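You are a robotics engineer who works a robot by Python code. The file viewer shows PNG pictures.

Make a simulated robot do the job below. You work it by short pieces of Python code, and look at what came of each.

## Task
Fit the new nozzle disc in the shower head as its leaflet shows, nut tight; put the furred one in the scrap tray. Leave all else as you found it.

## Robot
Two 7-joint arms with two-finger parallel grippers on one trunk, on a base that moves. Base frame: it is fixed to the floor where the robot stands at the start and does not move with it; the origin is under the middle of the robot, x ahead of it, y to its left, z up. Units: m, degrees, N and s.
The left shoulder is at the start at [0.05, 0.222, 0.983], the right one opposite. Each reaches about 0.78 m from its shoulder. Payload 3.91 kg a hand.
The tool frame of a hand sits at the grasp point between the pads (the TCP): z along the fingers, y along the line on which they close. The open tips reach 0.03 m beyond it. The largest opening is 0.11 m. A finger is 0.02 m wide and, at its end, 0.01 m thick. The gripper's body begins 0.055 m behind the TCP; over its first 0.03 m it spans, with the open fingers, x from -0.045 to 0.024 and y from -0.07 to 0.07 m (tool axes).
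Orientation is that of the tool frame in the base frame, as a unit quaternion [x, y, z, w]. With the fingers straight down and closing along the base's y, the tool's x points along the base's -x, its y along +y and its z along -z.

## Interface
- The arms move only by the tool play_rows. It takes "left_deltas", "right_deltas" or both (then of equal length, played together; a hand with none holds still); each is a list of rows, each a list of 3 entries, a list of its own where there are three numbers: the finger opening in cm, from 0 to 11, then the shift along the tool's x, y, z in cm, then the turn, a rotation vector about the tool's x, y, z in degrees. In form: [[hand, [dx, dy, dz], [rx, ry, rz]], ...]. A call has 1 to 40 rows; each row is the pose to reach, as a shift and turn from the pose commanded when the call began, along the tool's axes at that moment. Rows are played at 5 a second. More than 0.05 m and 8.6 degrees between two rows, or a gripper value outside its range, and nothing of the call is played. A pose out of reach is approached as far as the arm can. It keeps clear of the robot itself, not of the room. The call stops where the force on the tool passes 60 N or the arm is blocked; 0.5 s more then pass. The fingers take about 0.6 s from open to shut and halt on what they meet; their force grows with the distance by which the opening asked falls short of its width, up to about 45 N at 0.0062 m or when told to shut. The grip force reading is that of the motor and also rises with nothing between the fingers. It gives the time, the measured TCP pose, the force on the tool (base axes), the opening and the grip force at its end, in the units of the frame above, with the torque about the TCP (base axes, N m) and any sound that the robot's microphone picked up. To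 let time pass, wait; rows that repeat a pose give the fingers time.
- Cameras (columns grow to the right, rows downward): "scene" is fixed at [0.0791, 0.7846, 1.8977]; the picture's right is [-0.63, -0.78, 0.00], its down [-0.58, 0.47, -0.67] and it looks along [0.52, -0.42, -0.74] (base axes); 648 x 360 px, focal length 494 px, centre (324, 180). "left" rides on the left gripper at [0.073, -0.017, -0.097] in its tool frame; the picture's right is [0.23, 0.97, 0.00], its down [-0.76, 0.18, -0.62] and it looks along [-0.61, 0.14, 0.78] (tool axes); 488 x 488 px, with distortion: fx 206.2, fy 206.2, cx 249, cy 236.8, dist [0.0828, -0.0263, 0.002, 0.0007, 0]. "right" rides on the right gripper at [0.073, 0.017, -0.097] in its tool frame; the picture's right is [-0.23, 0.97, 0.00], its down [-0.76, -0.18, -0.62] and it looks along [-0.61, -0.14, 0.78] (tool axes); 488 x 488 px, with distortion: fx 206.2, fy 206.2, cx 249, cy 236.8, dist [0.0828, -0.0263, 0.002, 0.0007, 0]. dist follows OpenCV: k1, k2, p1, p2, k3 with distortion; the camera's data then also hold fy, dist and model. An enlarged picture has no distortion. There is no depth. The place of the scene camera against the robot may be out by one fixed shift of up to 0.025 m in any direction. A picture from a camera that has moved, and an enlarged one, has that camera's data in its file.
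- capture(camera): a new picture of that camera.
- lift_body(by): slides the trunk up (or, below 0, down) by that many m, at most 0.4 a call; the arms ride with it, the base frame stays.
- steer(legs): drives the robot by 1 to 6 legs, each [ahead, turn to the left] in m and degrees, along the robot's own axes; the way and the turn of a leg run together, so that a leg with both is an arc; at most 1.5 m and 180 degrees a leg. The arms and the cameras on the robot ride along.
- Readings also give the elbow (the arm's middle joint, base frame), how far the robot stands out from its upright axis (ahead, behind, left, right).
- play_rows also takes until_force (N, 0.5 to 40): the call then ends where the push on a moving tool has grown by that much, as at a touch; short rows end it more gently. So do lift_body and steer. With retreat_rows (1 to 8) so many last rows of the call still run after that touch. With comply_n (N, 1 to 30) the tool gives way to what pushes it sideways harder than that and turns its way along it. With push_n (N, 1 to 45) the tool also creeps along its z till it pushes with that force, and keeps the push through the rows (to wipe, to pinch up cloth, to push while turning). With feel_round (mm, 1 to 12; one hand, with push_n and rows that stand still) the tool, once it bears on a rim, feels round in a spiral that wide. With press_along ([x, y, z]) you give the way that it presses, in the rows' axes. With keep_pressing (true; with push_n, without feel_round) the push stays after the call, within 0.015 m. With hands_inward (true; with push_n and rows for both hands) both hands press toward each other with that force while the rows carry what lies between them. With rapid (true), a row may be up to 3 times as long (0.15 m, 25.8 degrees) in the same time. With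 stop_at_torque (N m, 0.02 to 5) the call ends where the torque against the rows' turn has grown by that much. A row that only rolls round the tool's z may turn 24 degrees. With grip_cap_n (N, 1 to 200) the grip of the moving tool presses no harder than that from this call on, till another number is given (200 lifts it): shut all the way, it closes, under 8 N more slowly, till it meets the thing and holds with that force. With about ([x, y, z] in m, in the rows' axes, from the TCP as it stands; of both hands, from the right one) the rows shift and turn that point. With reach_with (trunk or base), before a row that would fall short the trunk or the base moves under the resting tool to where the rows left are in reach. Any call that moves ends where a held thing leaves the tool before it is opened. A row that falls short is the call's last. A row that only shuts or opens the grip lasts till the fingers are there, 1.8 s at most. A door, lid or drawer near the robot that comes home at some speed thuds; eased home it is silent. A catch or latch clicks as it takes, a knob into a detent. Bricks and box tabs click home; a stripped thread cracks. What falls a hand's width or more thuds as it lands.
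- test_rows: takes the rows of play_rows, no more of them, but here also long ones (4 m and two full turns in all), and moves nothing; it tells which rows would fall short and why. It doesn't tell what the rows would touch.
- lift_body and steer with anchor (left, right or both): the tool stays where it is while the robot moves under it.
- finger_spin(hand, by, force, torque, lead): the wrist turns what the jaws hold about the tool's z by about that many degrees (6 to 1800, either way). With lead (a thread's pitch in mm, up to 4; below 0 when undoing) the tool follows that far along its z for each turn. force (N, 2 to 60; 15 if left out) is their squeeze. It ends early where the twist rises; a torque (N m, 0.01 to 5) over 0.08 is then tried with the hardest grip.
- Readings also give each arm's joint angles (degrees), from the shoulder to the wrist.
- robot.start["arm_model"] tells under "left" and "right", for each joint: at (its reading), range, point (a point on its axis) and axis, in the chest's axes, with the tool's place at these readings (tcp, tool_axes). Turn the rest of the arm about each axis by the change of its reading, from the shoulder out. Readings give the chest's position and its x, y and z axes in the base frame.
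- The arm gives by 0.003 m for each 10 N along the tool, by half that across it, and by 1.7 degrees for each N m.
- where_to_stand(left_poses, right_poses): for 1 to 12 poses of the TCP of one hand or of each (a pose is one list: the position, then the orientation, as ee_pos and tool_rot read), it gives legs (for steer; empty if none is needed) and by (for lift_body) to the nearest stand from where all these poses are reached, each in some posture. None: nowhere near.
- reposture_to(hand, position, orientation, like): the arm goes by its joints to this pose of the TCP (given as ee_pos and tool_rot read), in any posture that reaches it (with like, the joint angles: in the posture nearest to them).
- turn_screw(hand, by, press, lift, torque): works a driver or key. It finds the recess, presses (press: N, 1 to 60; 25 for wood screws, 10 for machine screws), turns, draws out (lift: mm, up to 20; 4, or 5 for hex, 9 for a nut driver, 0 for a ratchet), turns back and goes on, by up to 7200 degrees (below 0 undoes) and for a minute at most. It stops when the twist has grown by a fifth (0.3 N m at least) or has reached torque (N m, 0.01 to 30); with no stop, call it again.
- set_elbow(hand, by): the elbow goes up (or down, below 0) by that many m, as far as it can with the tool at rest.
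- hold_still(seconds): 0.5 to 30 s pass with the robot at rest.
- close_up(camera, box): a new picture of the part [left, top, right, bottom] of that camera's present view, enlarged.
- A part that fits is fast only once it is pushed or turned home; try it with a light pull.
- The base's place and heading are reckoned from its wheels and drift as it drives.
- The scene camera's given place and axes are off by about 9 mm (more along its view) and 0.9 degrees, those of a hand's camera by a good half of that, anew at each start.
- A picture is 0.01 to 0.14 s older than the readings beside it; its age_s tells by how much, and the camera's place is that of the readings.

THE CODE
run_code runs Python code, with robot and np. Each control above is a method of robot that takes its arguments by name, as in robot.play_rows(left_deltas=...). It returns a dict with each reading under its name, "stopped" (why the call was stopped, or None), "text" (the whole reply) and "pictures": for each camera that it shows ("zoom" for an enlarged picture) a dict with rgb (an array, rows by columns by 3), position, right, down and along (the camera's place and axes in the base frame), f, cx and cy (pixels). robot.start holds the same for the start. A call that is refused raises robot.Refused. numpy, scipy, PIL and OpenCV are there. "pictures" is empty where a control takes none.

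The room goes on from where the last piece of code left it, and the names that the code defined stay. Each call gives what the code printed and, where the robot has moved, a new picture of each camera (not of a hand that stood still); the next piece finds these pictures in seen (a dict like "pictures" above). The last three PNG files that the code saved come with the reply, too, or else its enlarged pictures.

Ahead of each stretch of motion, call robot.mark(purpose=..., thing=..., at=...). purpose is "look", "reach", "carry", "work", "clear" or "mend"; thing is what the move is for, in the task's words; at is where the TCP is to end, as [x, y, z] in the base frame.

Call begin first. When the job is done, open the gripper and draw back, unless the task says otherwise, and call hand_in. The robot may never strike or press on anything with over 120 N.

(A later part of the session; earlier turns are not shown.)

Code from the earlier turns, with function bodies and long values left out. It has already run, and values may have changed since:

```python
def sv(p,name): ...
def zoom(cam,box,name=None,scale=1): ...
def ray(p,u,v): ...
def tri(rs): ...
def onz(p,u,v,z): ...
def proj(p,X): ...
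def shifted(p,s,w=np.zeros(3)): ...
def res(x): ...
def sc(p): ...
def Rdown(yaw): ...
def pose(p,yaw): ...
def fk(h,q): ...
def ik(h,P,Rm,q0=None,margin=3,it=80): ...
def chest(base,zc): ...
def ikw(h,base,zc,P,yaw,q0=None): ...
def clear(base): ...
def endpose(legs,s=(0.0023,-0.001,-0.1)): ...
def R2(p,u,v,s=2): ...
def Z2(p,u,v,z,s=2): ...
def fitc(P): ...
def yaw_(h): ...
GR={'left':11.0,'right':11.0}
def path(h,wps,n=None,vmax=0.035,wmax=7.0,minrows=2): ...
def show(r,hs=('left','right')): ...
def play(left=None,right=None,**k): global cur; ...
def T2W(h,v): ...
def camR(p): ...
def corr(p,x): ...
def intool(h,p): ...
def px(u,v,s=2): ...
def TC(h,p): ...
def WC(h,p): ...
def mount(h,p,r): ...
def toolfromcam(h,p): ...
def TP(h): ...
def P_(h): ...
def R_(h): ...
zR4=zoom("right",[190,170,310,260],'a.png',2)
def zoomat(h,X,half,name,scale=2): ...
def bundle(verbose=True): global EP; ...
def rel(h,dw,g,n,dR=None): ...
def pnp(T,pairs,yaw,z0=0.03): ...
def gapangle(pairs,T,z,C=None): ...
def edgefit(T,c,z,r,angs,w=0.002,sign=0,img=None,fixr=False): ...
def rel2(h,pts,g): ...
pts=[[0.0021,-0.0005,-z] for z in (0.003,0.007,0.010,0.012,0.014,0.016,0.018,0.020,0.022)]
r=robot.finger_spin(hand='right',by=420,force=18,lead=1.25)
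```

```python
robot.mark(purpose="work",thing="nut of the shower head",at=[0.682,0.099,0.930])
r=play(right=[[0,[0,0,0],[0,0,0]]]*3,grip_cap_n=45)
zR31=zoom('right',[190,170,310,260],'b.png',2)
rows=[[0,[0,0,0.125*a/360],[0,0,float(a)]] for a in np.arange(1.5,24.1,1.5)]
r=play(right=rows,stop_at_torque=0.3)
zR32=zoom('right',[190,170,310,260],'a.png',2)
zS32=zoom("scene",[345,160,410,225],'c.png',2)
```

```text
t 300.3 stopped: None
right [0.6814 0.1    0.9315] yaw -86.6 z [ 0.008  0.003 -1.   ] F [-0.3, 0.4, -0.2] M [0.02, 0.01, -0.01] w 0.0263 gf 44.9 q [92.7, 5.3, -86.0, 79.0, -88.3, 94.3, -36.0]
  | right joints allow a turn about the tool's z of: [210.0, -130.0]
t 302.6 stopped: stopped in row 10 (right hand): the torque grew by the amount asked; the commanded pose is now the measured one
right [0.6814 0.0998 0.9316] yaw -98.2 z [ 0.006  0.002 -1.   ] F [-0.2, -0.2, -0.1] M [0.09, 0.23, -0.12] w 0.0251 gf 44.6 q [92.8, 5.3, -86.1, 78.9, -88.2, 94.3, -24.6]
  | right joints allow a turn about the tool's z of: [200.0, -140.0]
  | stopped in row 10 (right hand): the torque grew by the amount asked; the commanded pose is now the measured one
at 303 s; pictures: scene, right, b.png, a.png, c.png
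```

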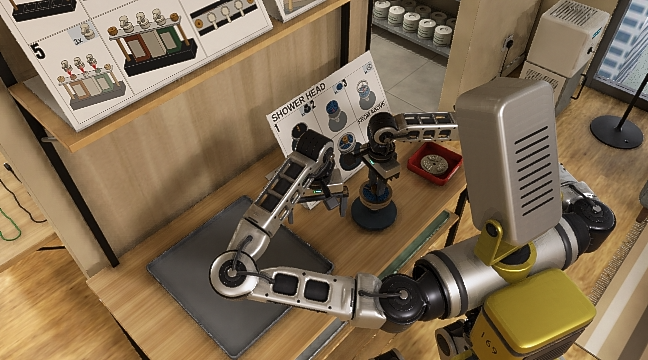

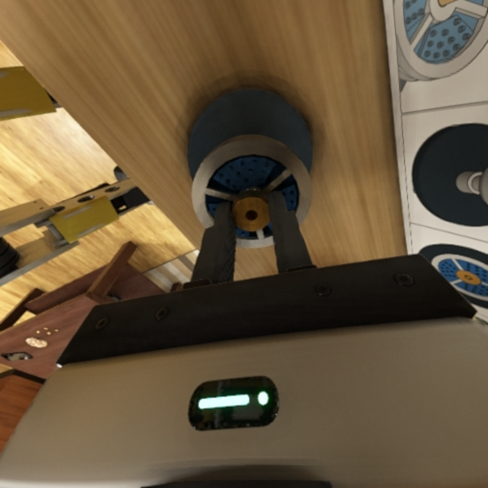

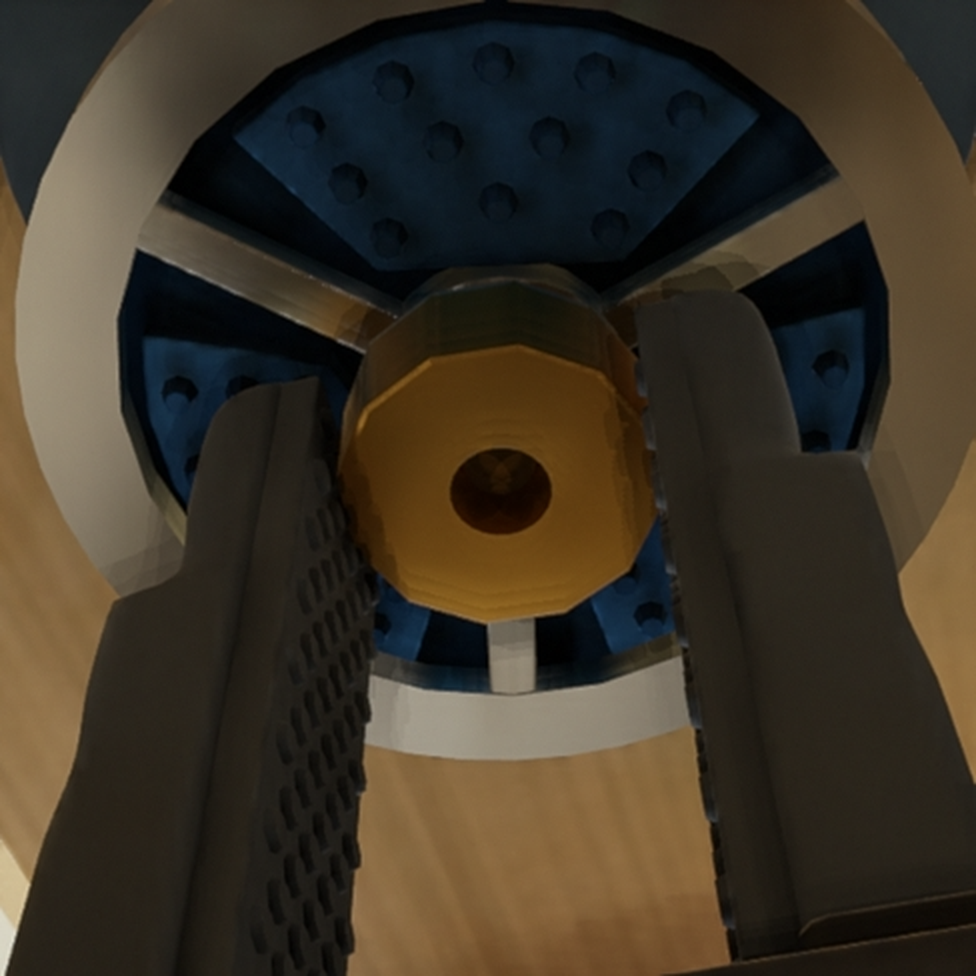

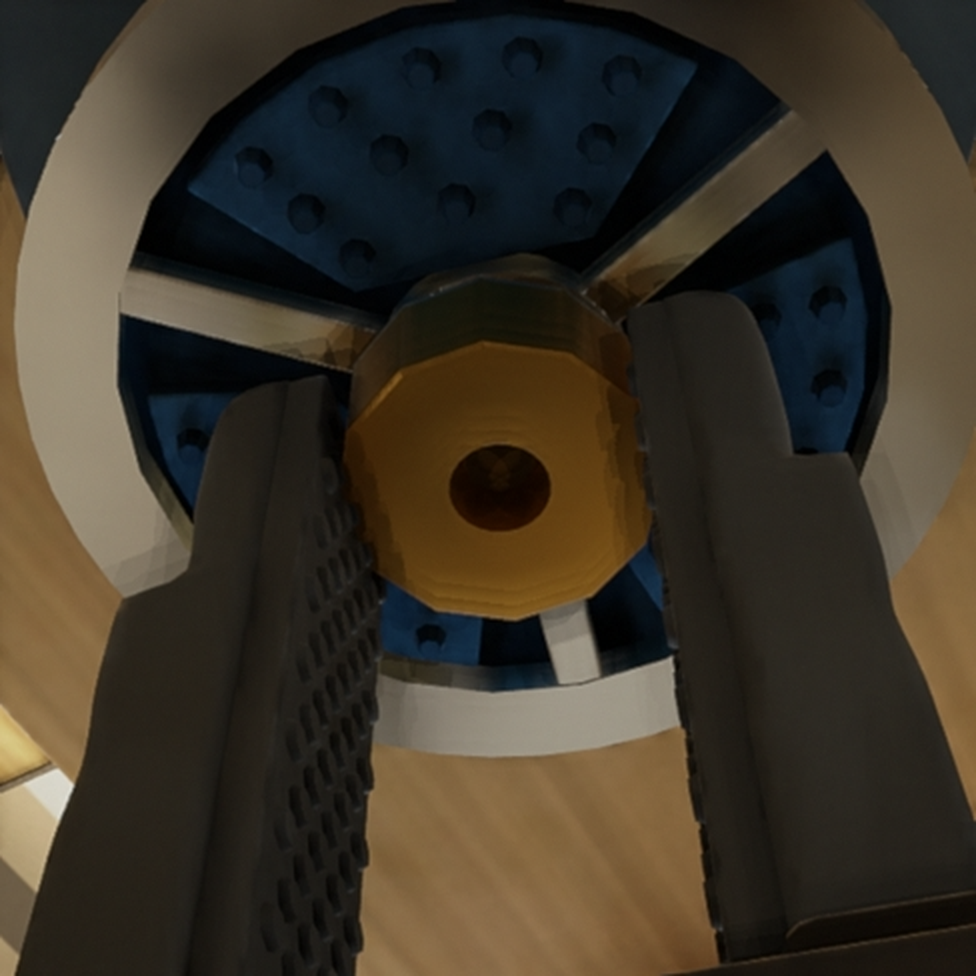

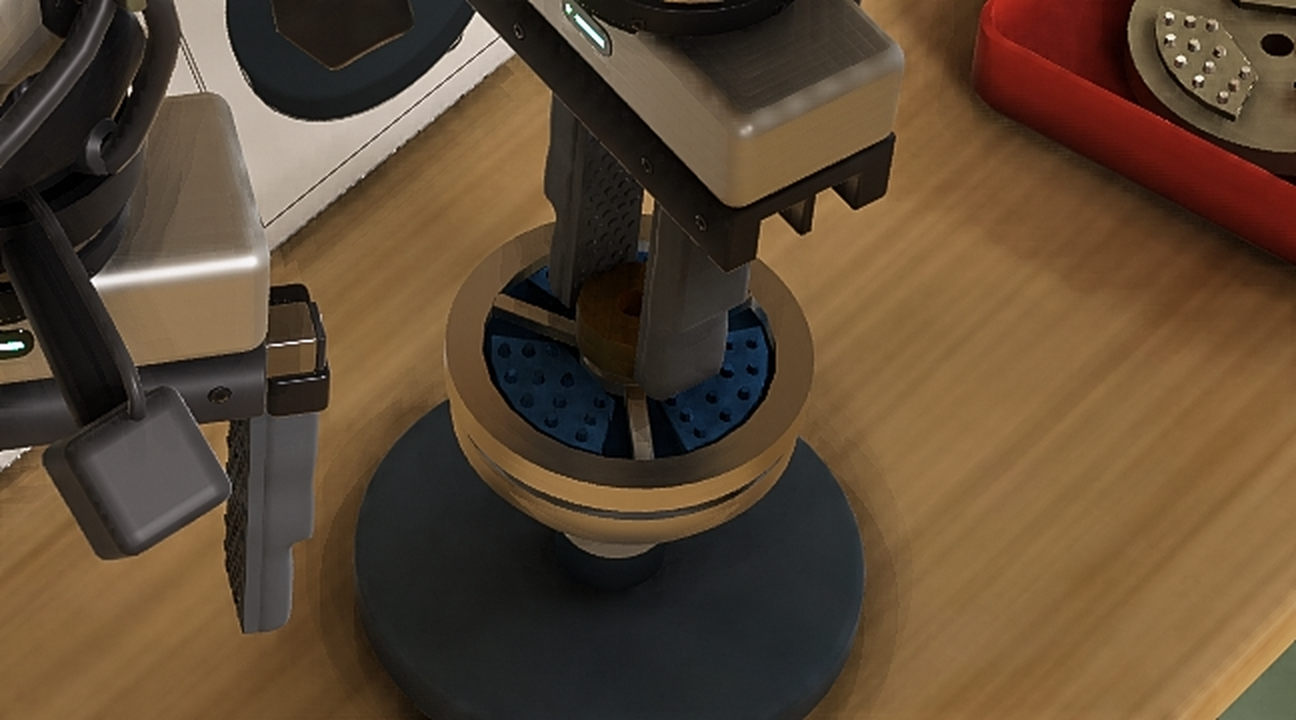

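```python
def nutangle(zp,pts,spk):
    T=TC('right',zp); P=np.array([Z2(T,*p,0.0215) for p in pts]); c,rr,_=fitc(P)
    a=np.arctan2(P[:,1]-c[1],P[:,0]-c[0]); an=np.degrees(np.angle(np.exp(12j*a).mean()))/12
    s=[Z2(T,*p,0.0378) for p in spk]; d=s[0]-s[1]; sa=np.degrees(np.arctan2(d[1],d[0]))
    return round(an,1),round(sa,1),round((an-sa)%30,1),c,rr
print('before',nutangle(zR31,[(515,344),(431,357),(365,406),(357,552),(412,605),(490,624),(570,610),(633,566),(599,371)],[(513,692),(511,622)]))
print('after',nutangle(zR32,[(483,341),(402,371),(572,354),(434,610),(515,620),(590,595),(645,545)],[(578,680),(563,612)]))
print('orig',nutangle(zR4,[(494,346),(414,362),(354,417),(333,492),(354,563),(415,609),(494,623),(573,607),(631,558),(655,488),(633,414),(573,361)],[(870,388),(640,388)]))
```

```text
before (np.float64(-12.5), np.float64(-168.7), np.float64(6.2), array([-0.0004, -0.0001]), np.float64(0.014096919485336383))
after (np.float64(7.5), np.float64(-178.5), np.float64(6.0), array([-0.0001, -0.0001]), np.float64(0.014009073302952077))
orig (np.float64(12.7), np.float64(103.4), np.float64(29.4), array([-0.0004, -0.0007]), np.float64(0.013986082441533034))
at 303 s; pictures: none, as the robot has not moved
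```

```python
robot.mark(purpose="work",thing="nut of the shower head",at=[0.682,0.099,0.930])
rows=[[0,[0,0,0],[0,0,float(a)]] for a in (1,2,3,4,5,5,5,5)]
r=play(right=rows,stop_at_torque=0.65)
zR33=zoom('right',[190,170,310,260],'a.png',2)
zS33=zoom("scene",[345,160,410,225],'c.png',2)
```

```text
t 305.1 stopped: None
right [0.6814 0.1    0.9316] yaw -101.6 z [ 0.005  0.004 -1.   ] F [1.8, -0.7, 1.3] M [0.09, 0.16, 0.59] w 0.0251 gf 44.8 q [92.8, 5.2, -86.1, 78.8, -88.1, 94.3, -21.0]
  | right joints allow a turn about the tool's z of: [190.0, -150.0]
at 305 s; pictures: scene, right, a.png, c.png
```

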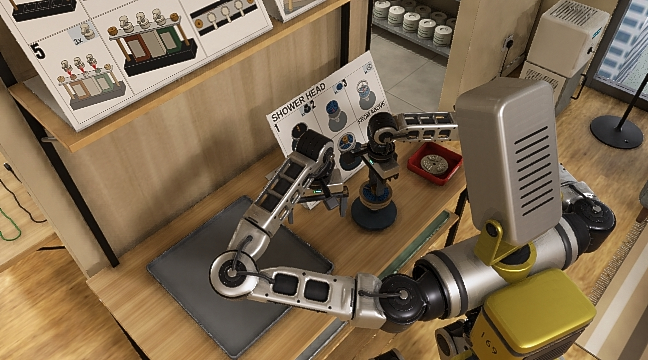

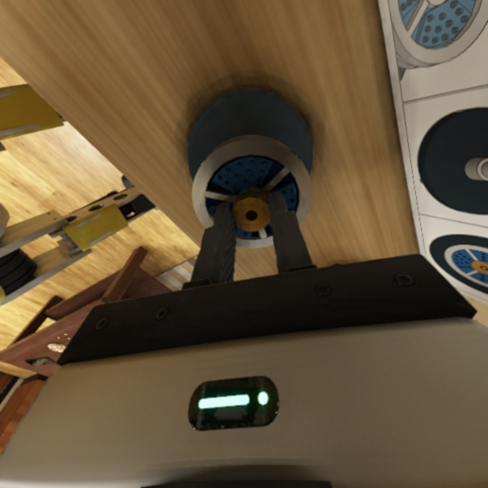

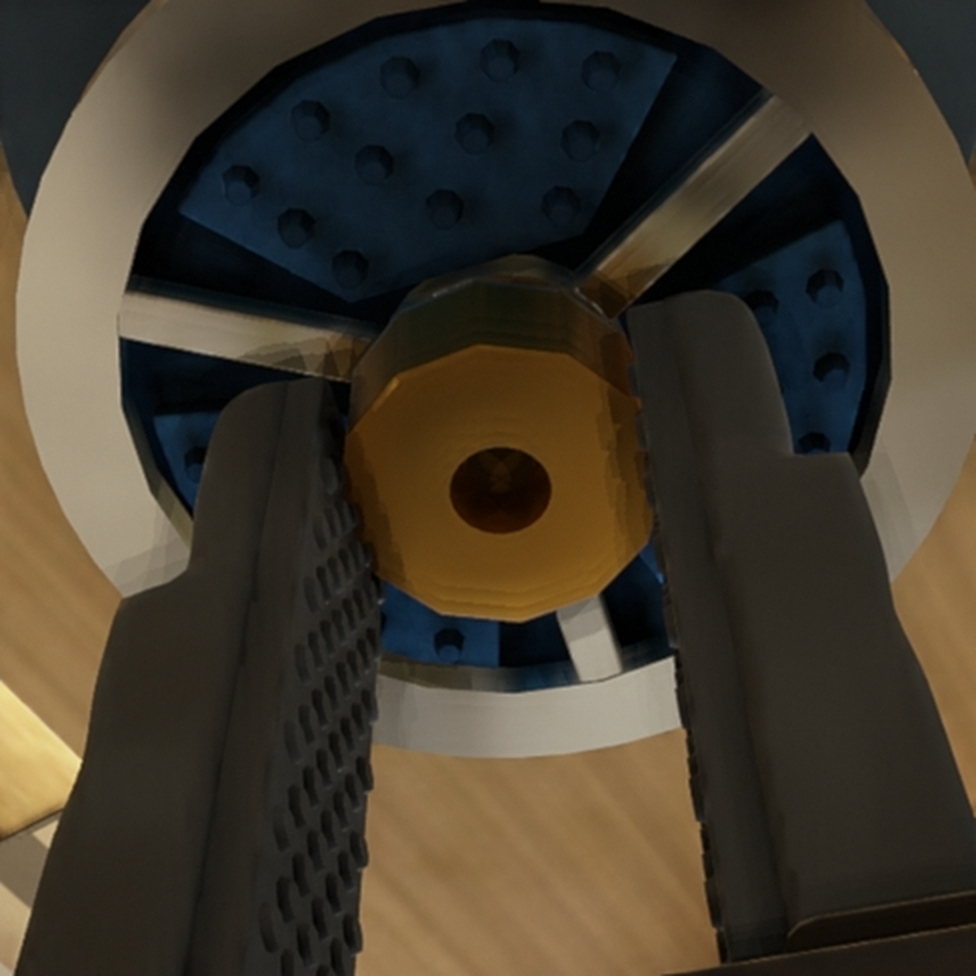

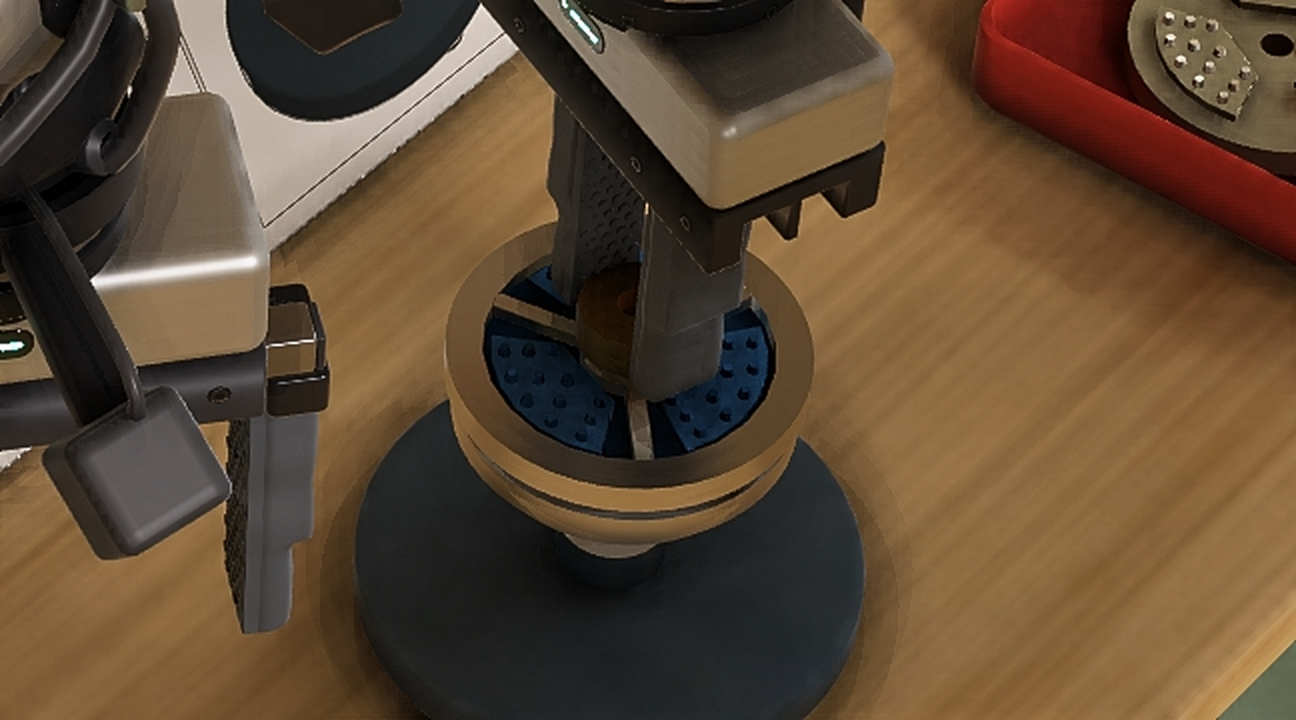

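```python
tr=P_('right'); y0=yaw_('right')
robot.mark(purpose="clear",thing="nut of the shower head",at=[0.60,-0.03,1.05])
Rr=[[4.5,[0,0,0],[0,0,-1.0]]]; GR['right']=4.5
Rr+=path('right',[(tr+[0,0,0.04],y0,5.5),([0.60,-0.03,1.05],-50,11)],vmax=0.03)
print(robot.test_rows(right_deltas=Rr)['text'])
r=play(right=Rr,grip_cap_n=200)
zS34=zoom("scene",[345,160,410,225],'a.png',2)
zR34=zoomat('right',[0.6818,0.0993,0.89],50,'b.png')
zS35=zoom("scene",[130,40,480,360],'c.png',2)
```

```text
every row is in reach
t 307.9 stopped: None
right [ 0.5969 -0.029   1.0505] yaw -51.4 z [ 0.006  0.004 -1.   ] F [-1.7, -0.6, -0.4] M [0.03, 0.0, -0.02] w 0.1098 gf 0.1 q [109.4, 32.5, -83.5, 101.0, -70.4, 102.7, -73.5]
  | right joints allow a turn about the tool's z of: [280.0, -100.0]
at 308 s; pictures: scene, right, a.png, b.png, c.png
```

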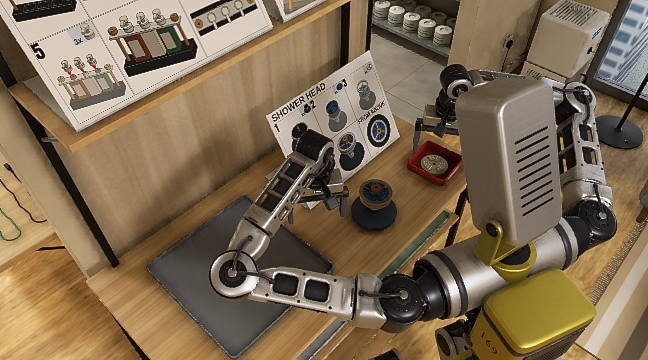

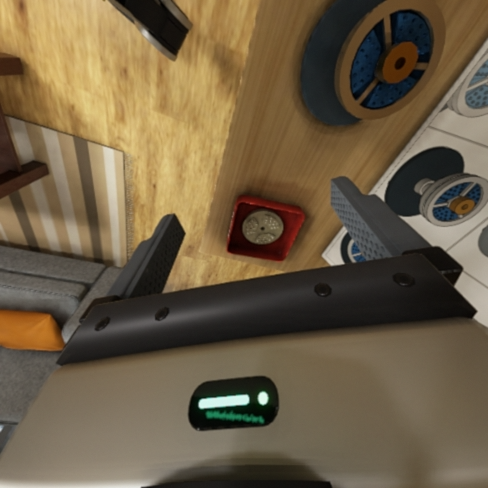

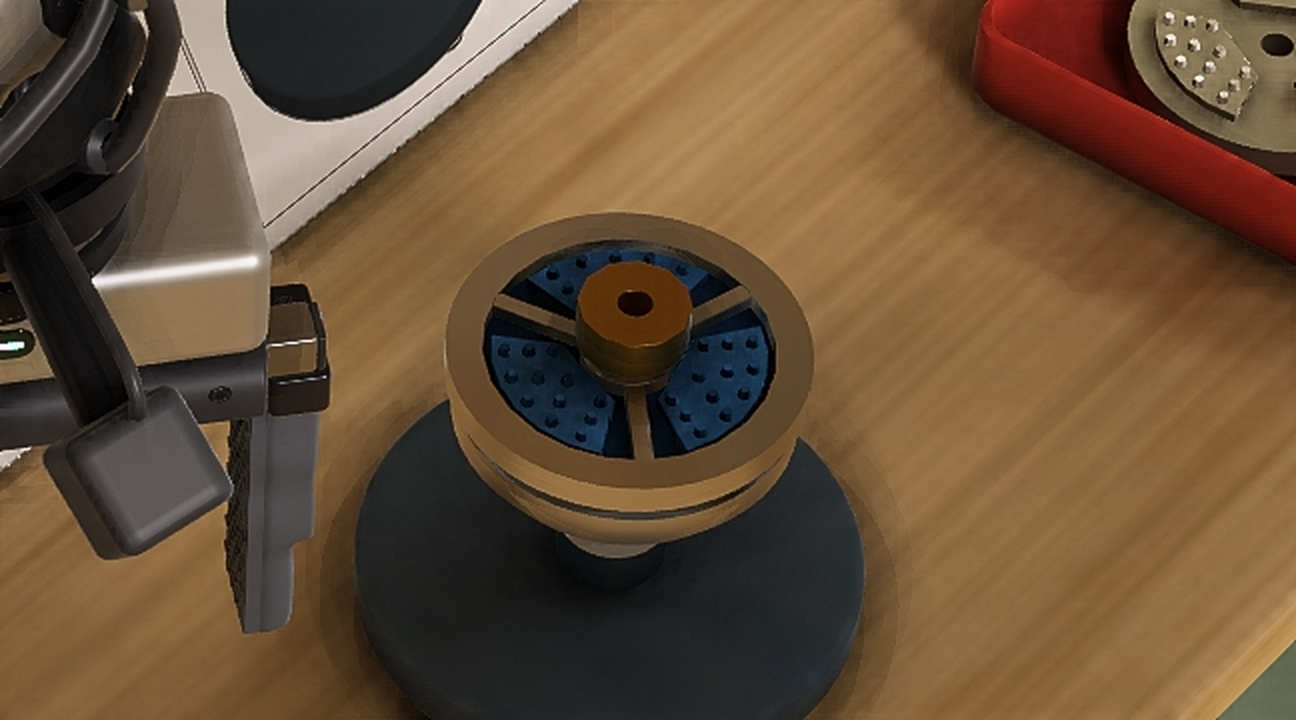

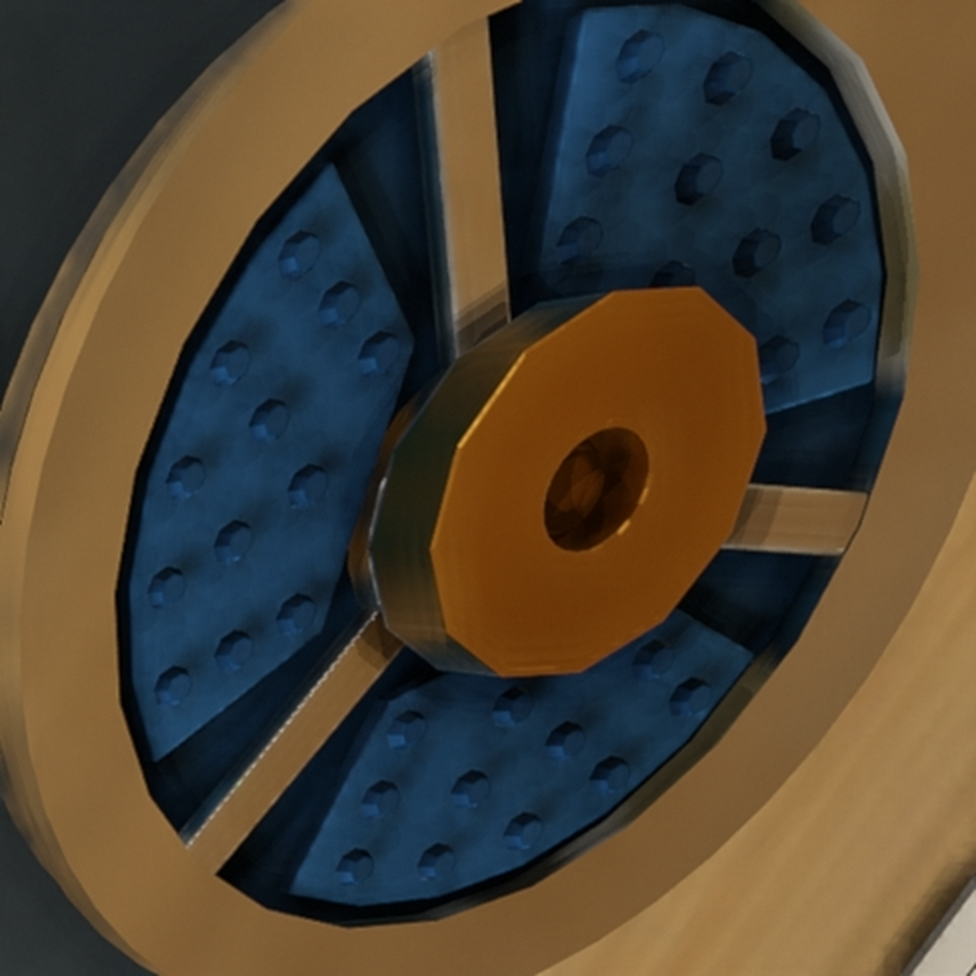

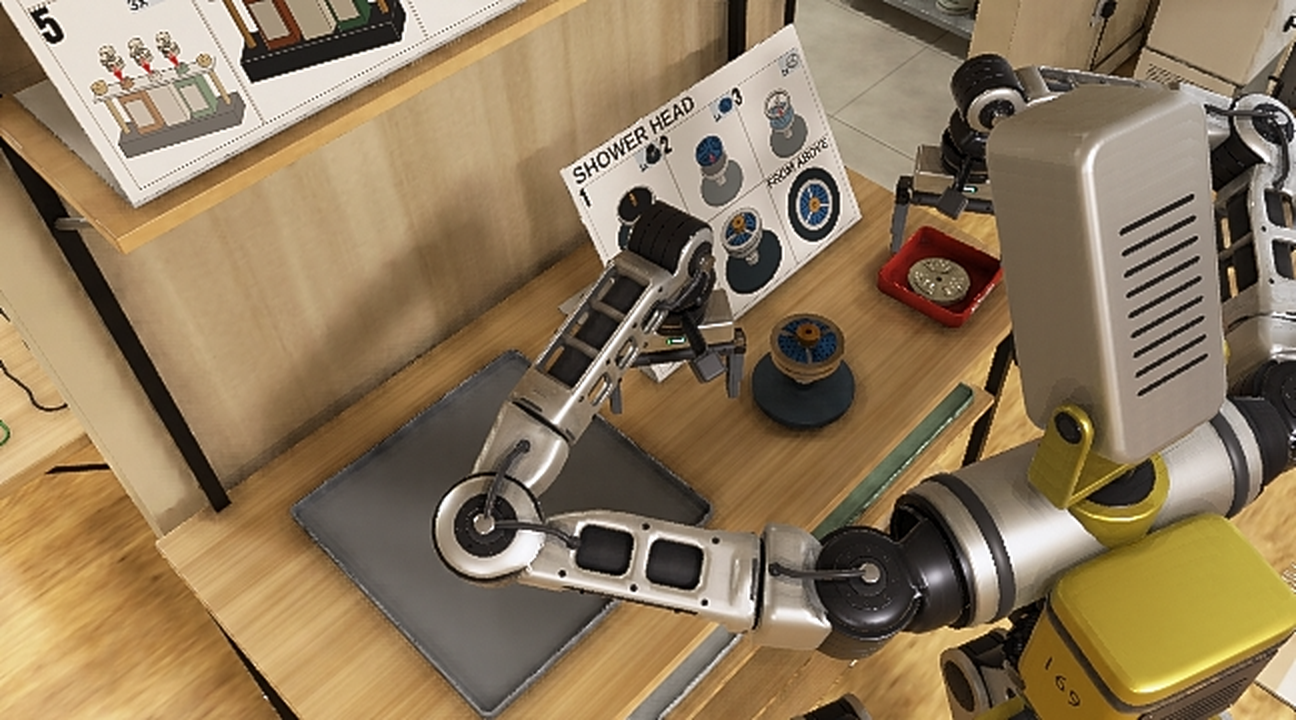

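Request:
hand_in()

```text
Handed in.
```

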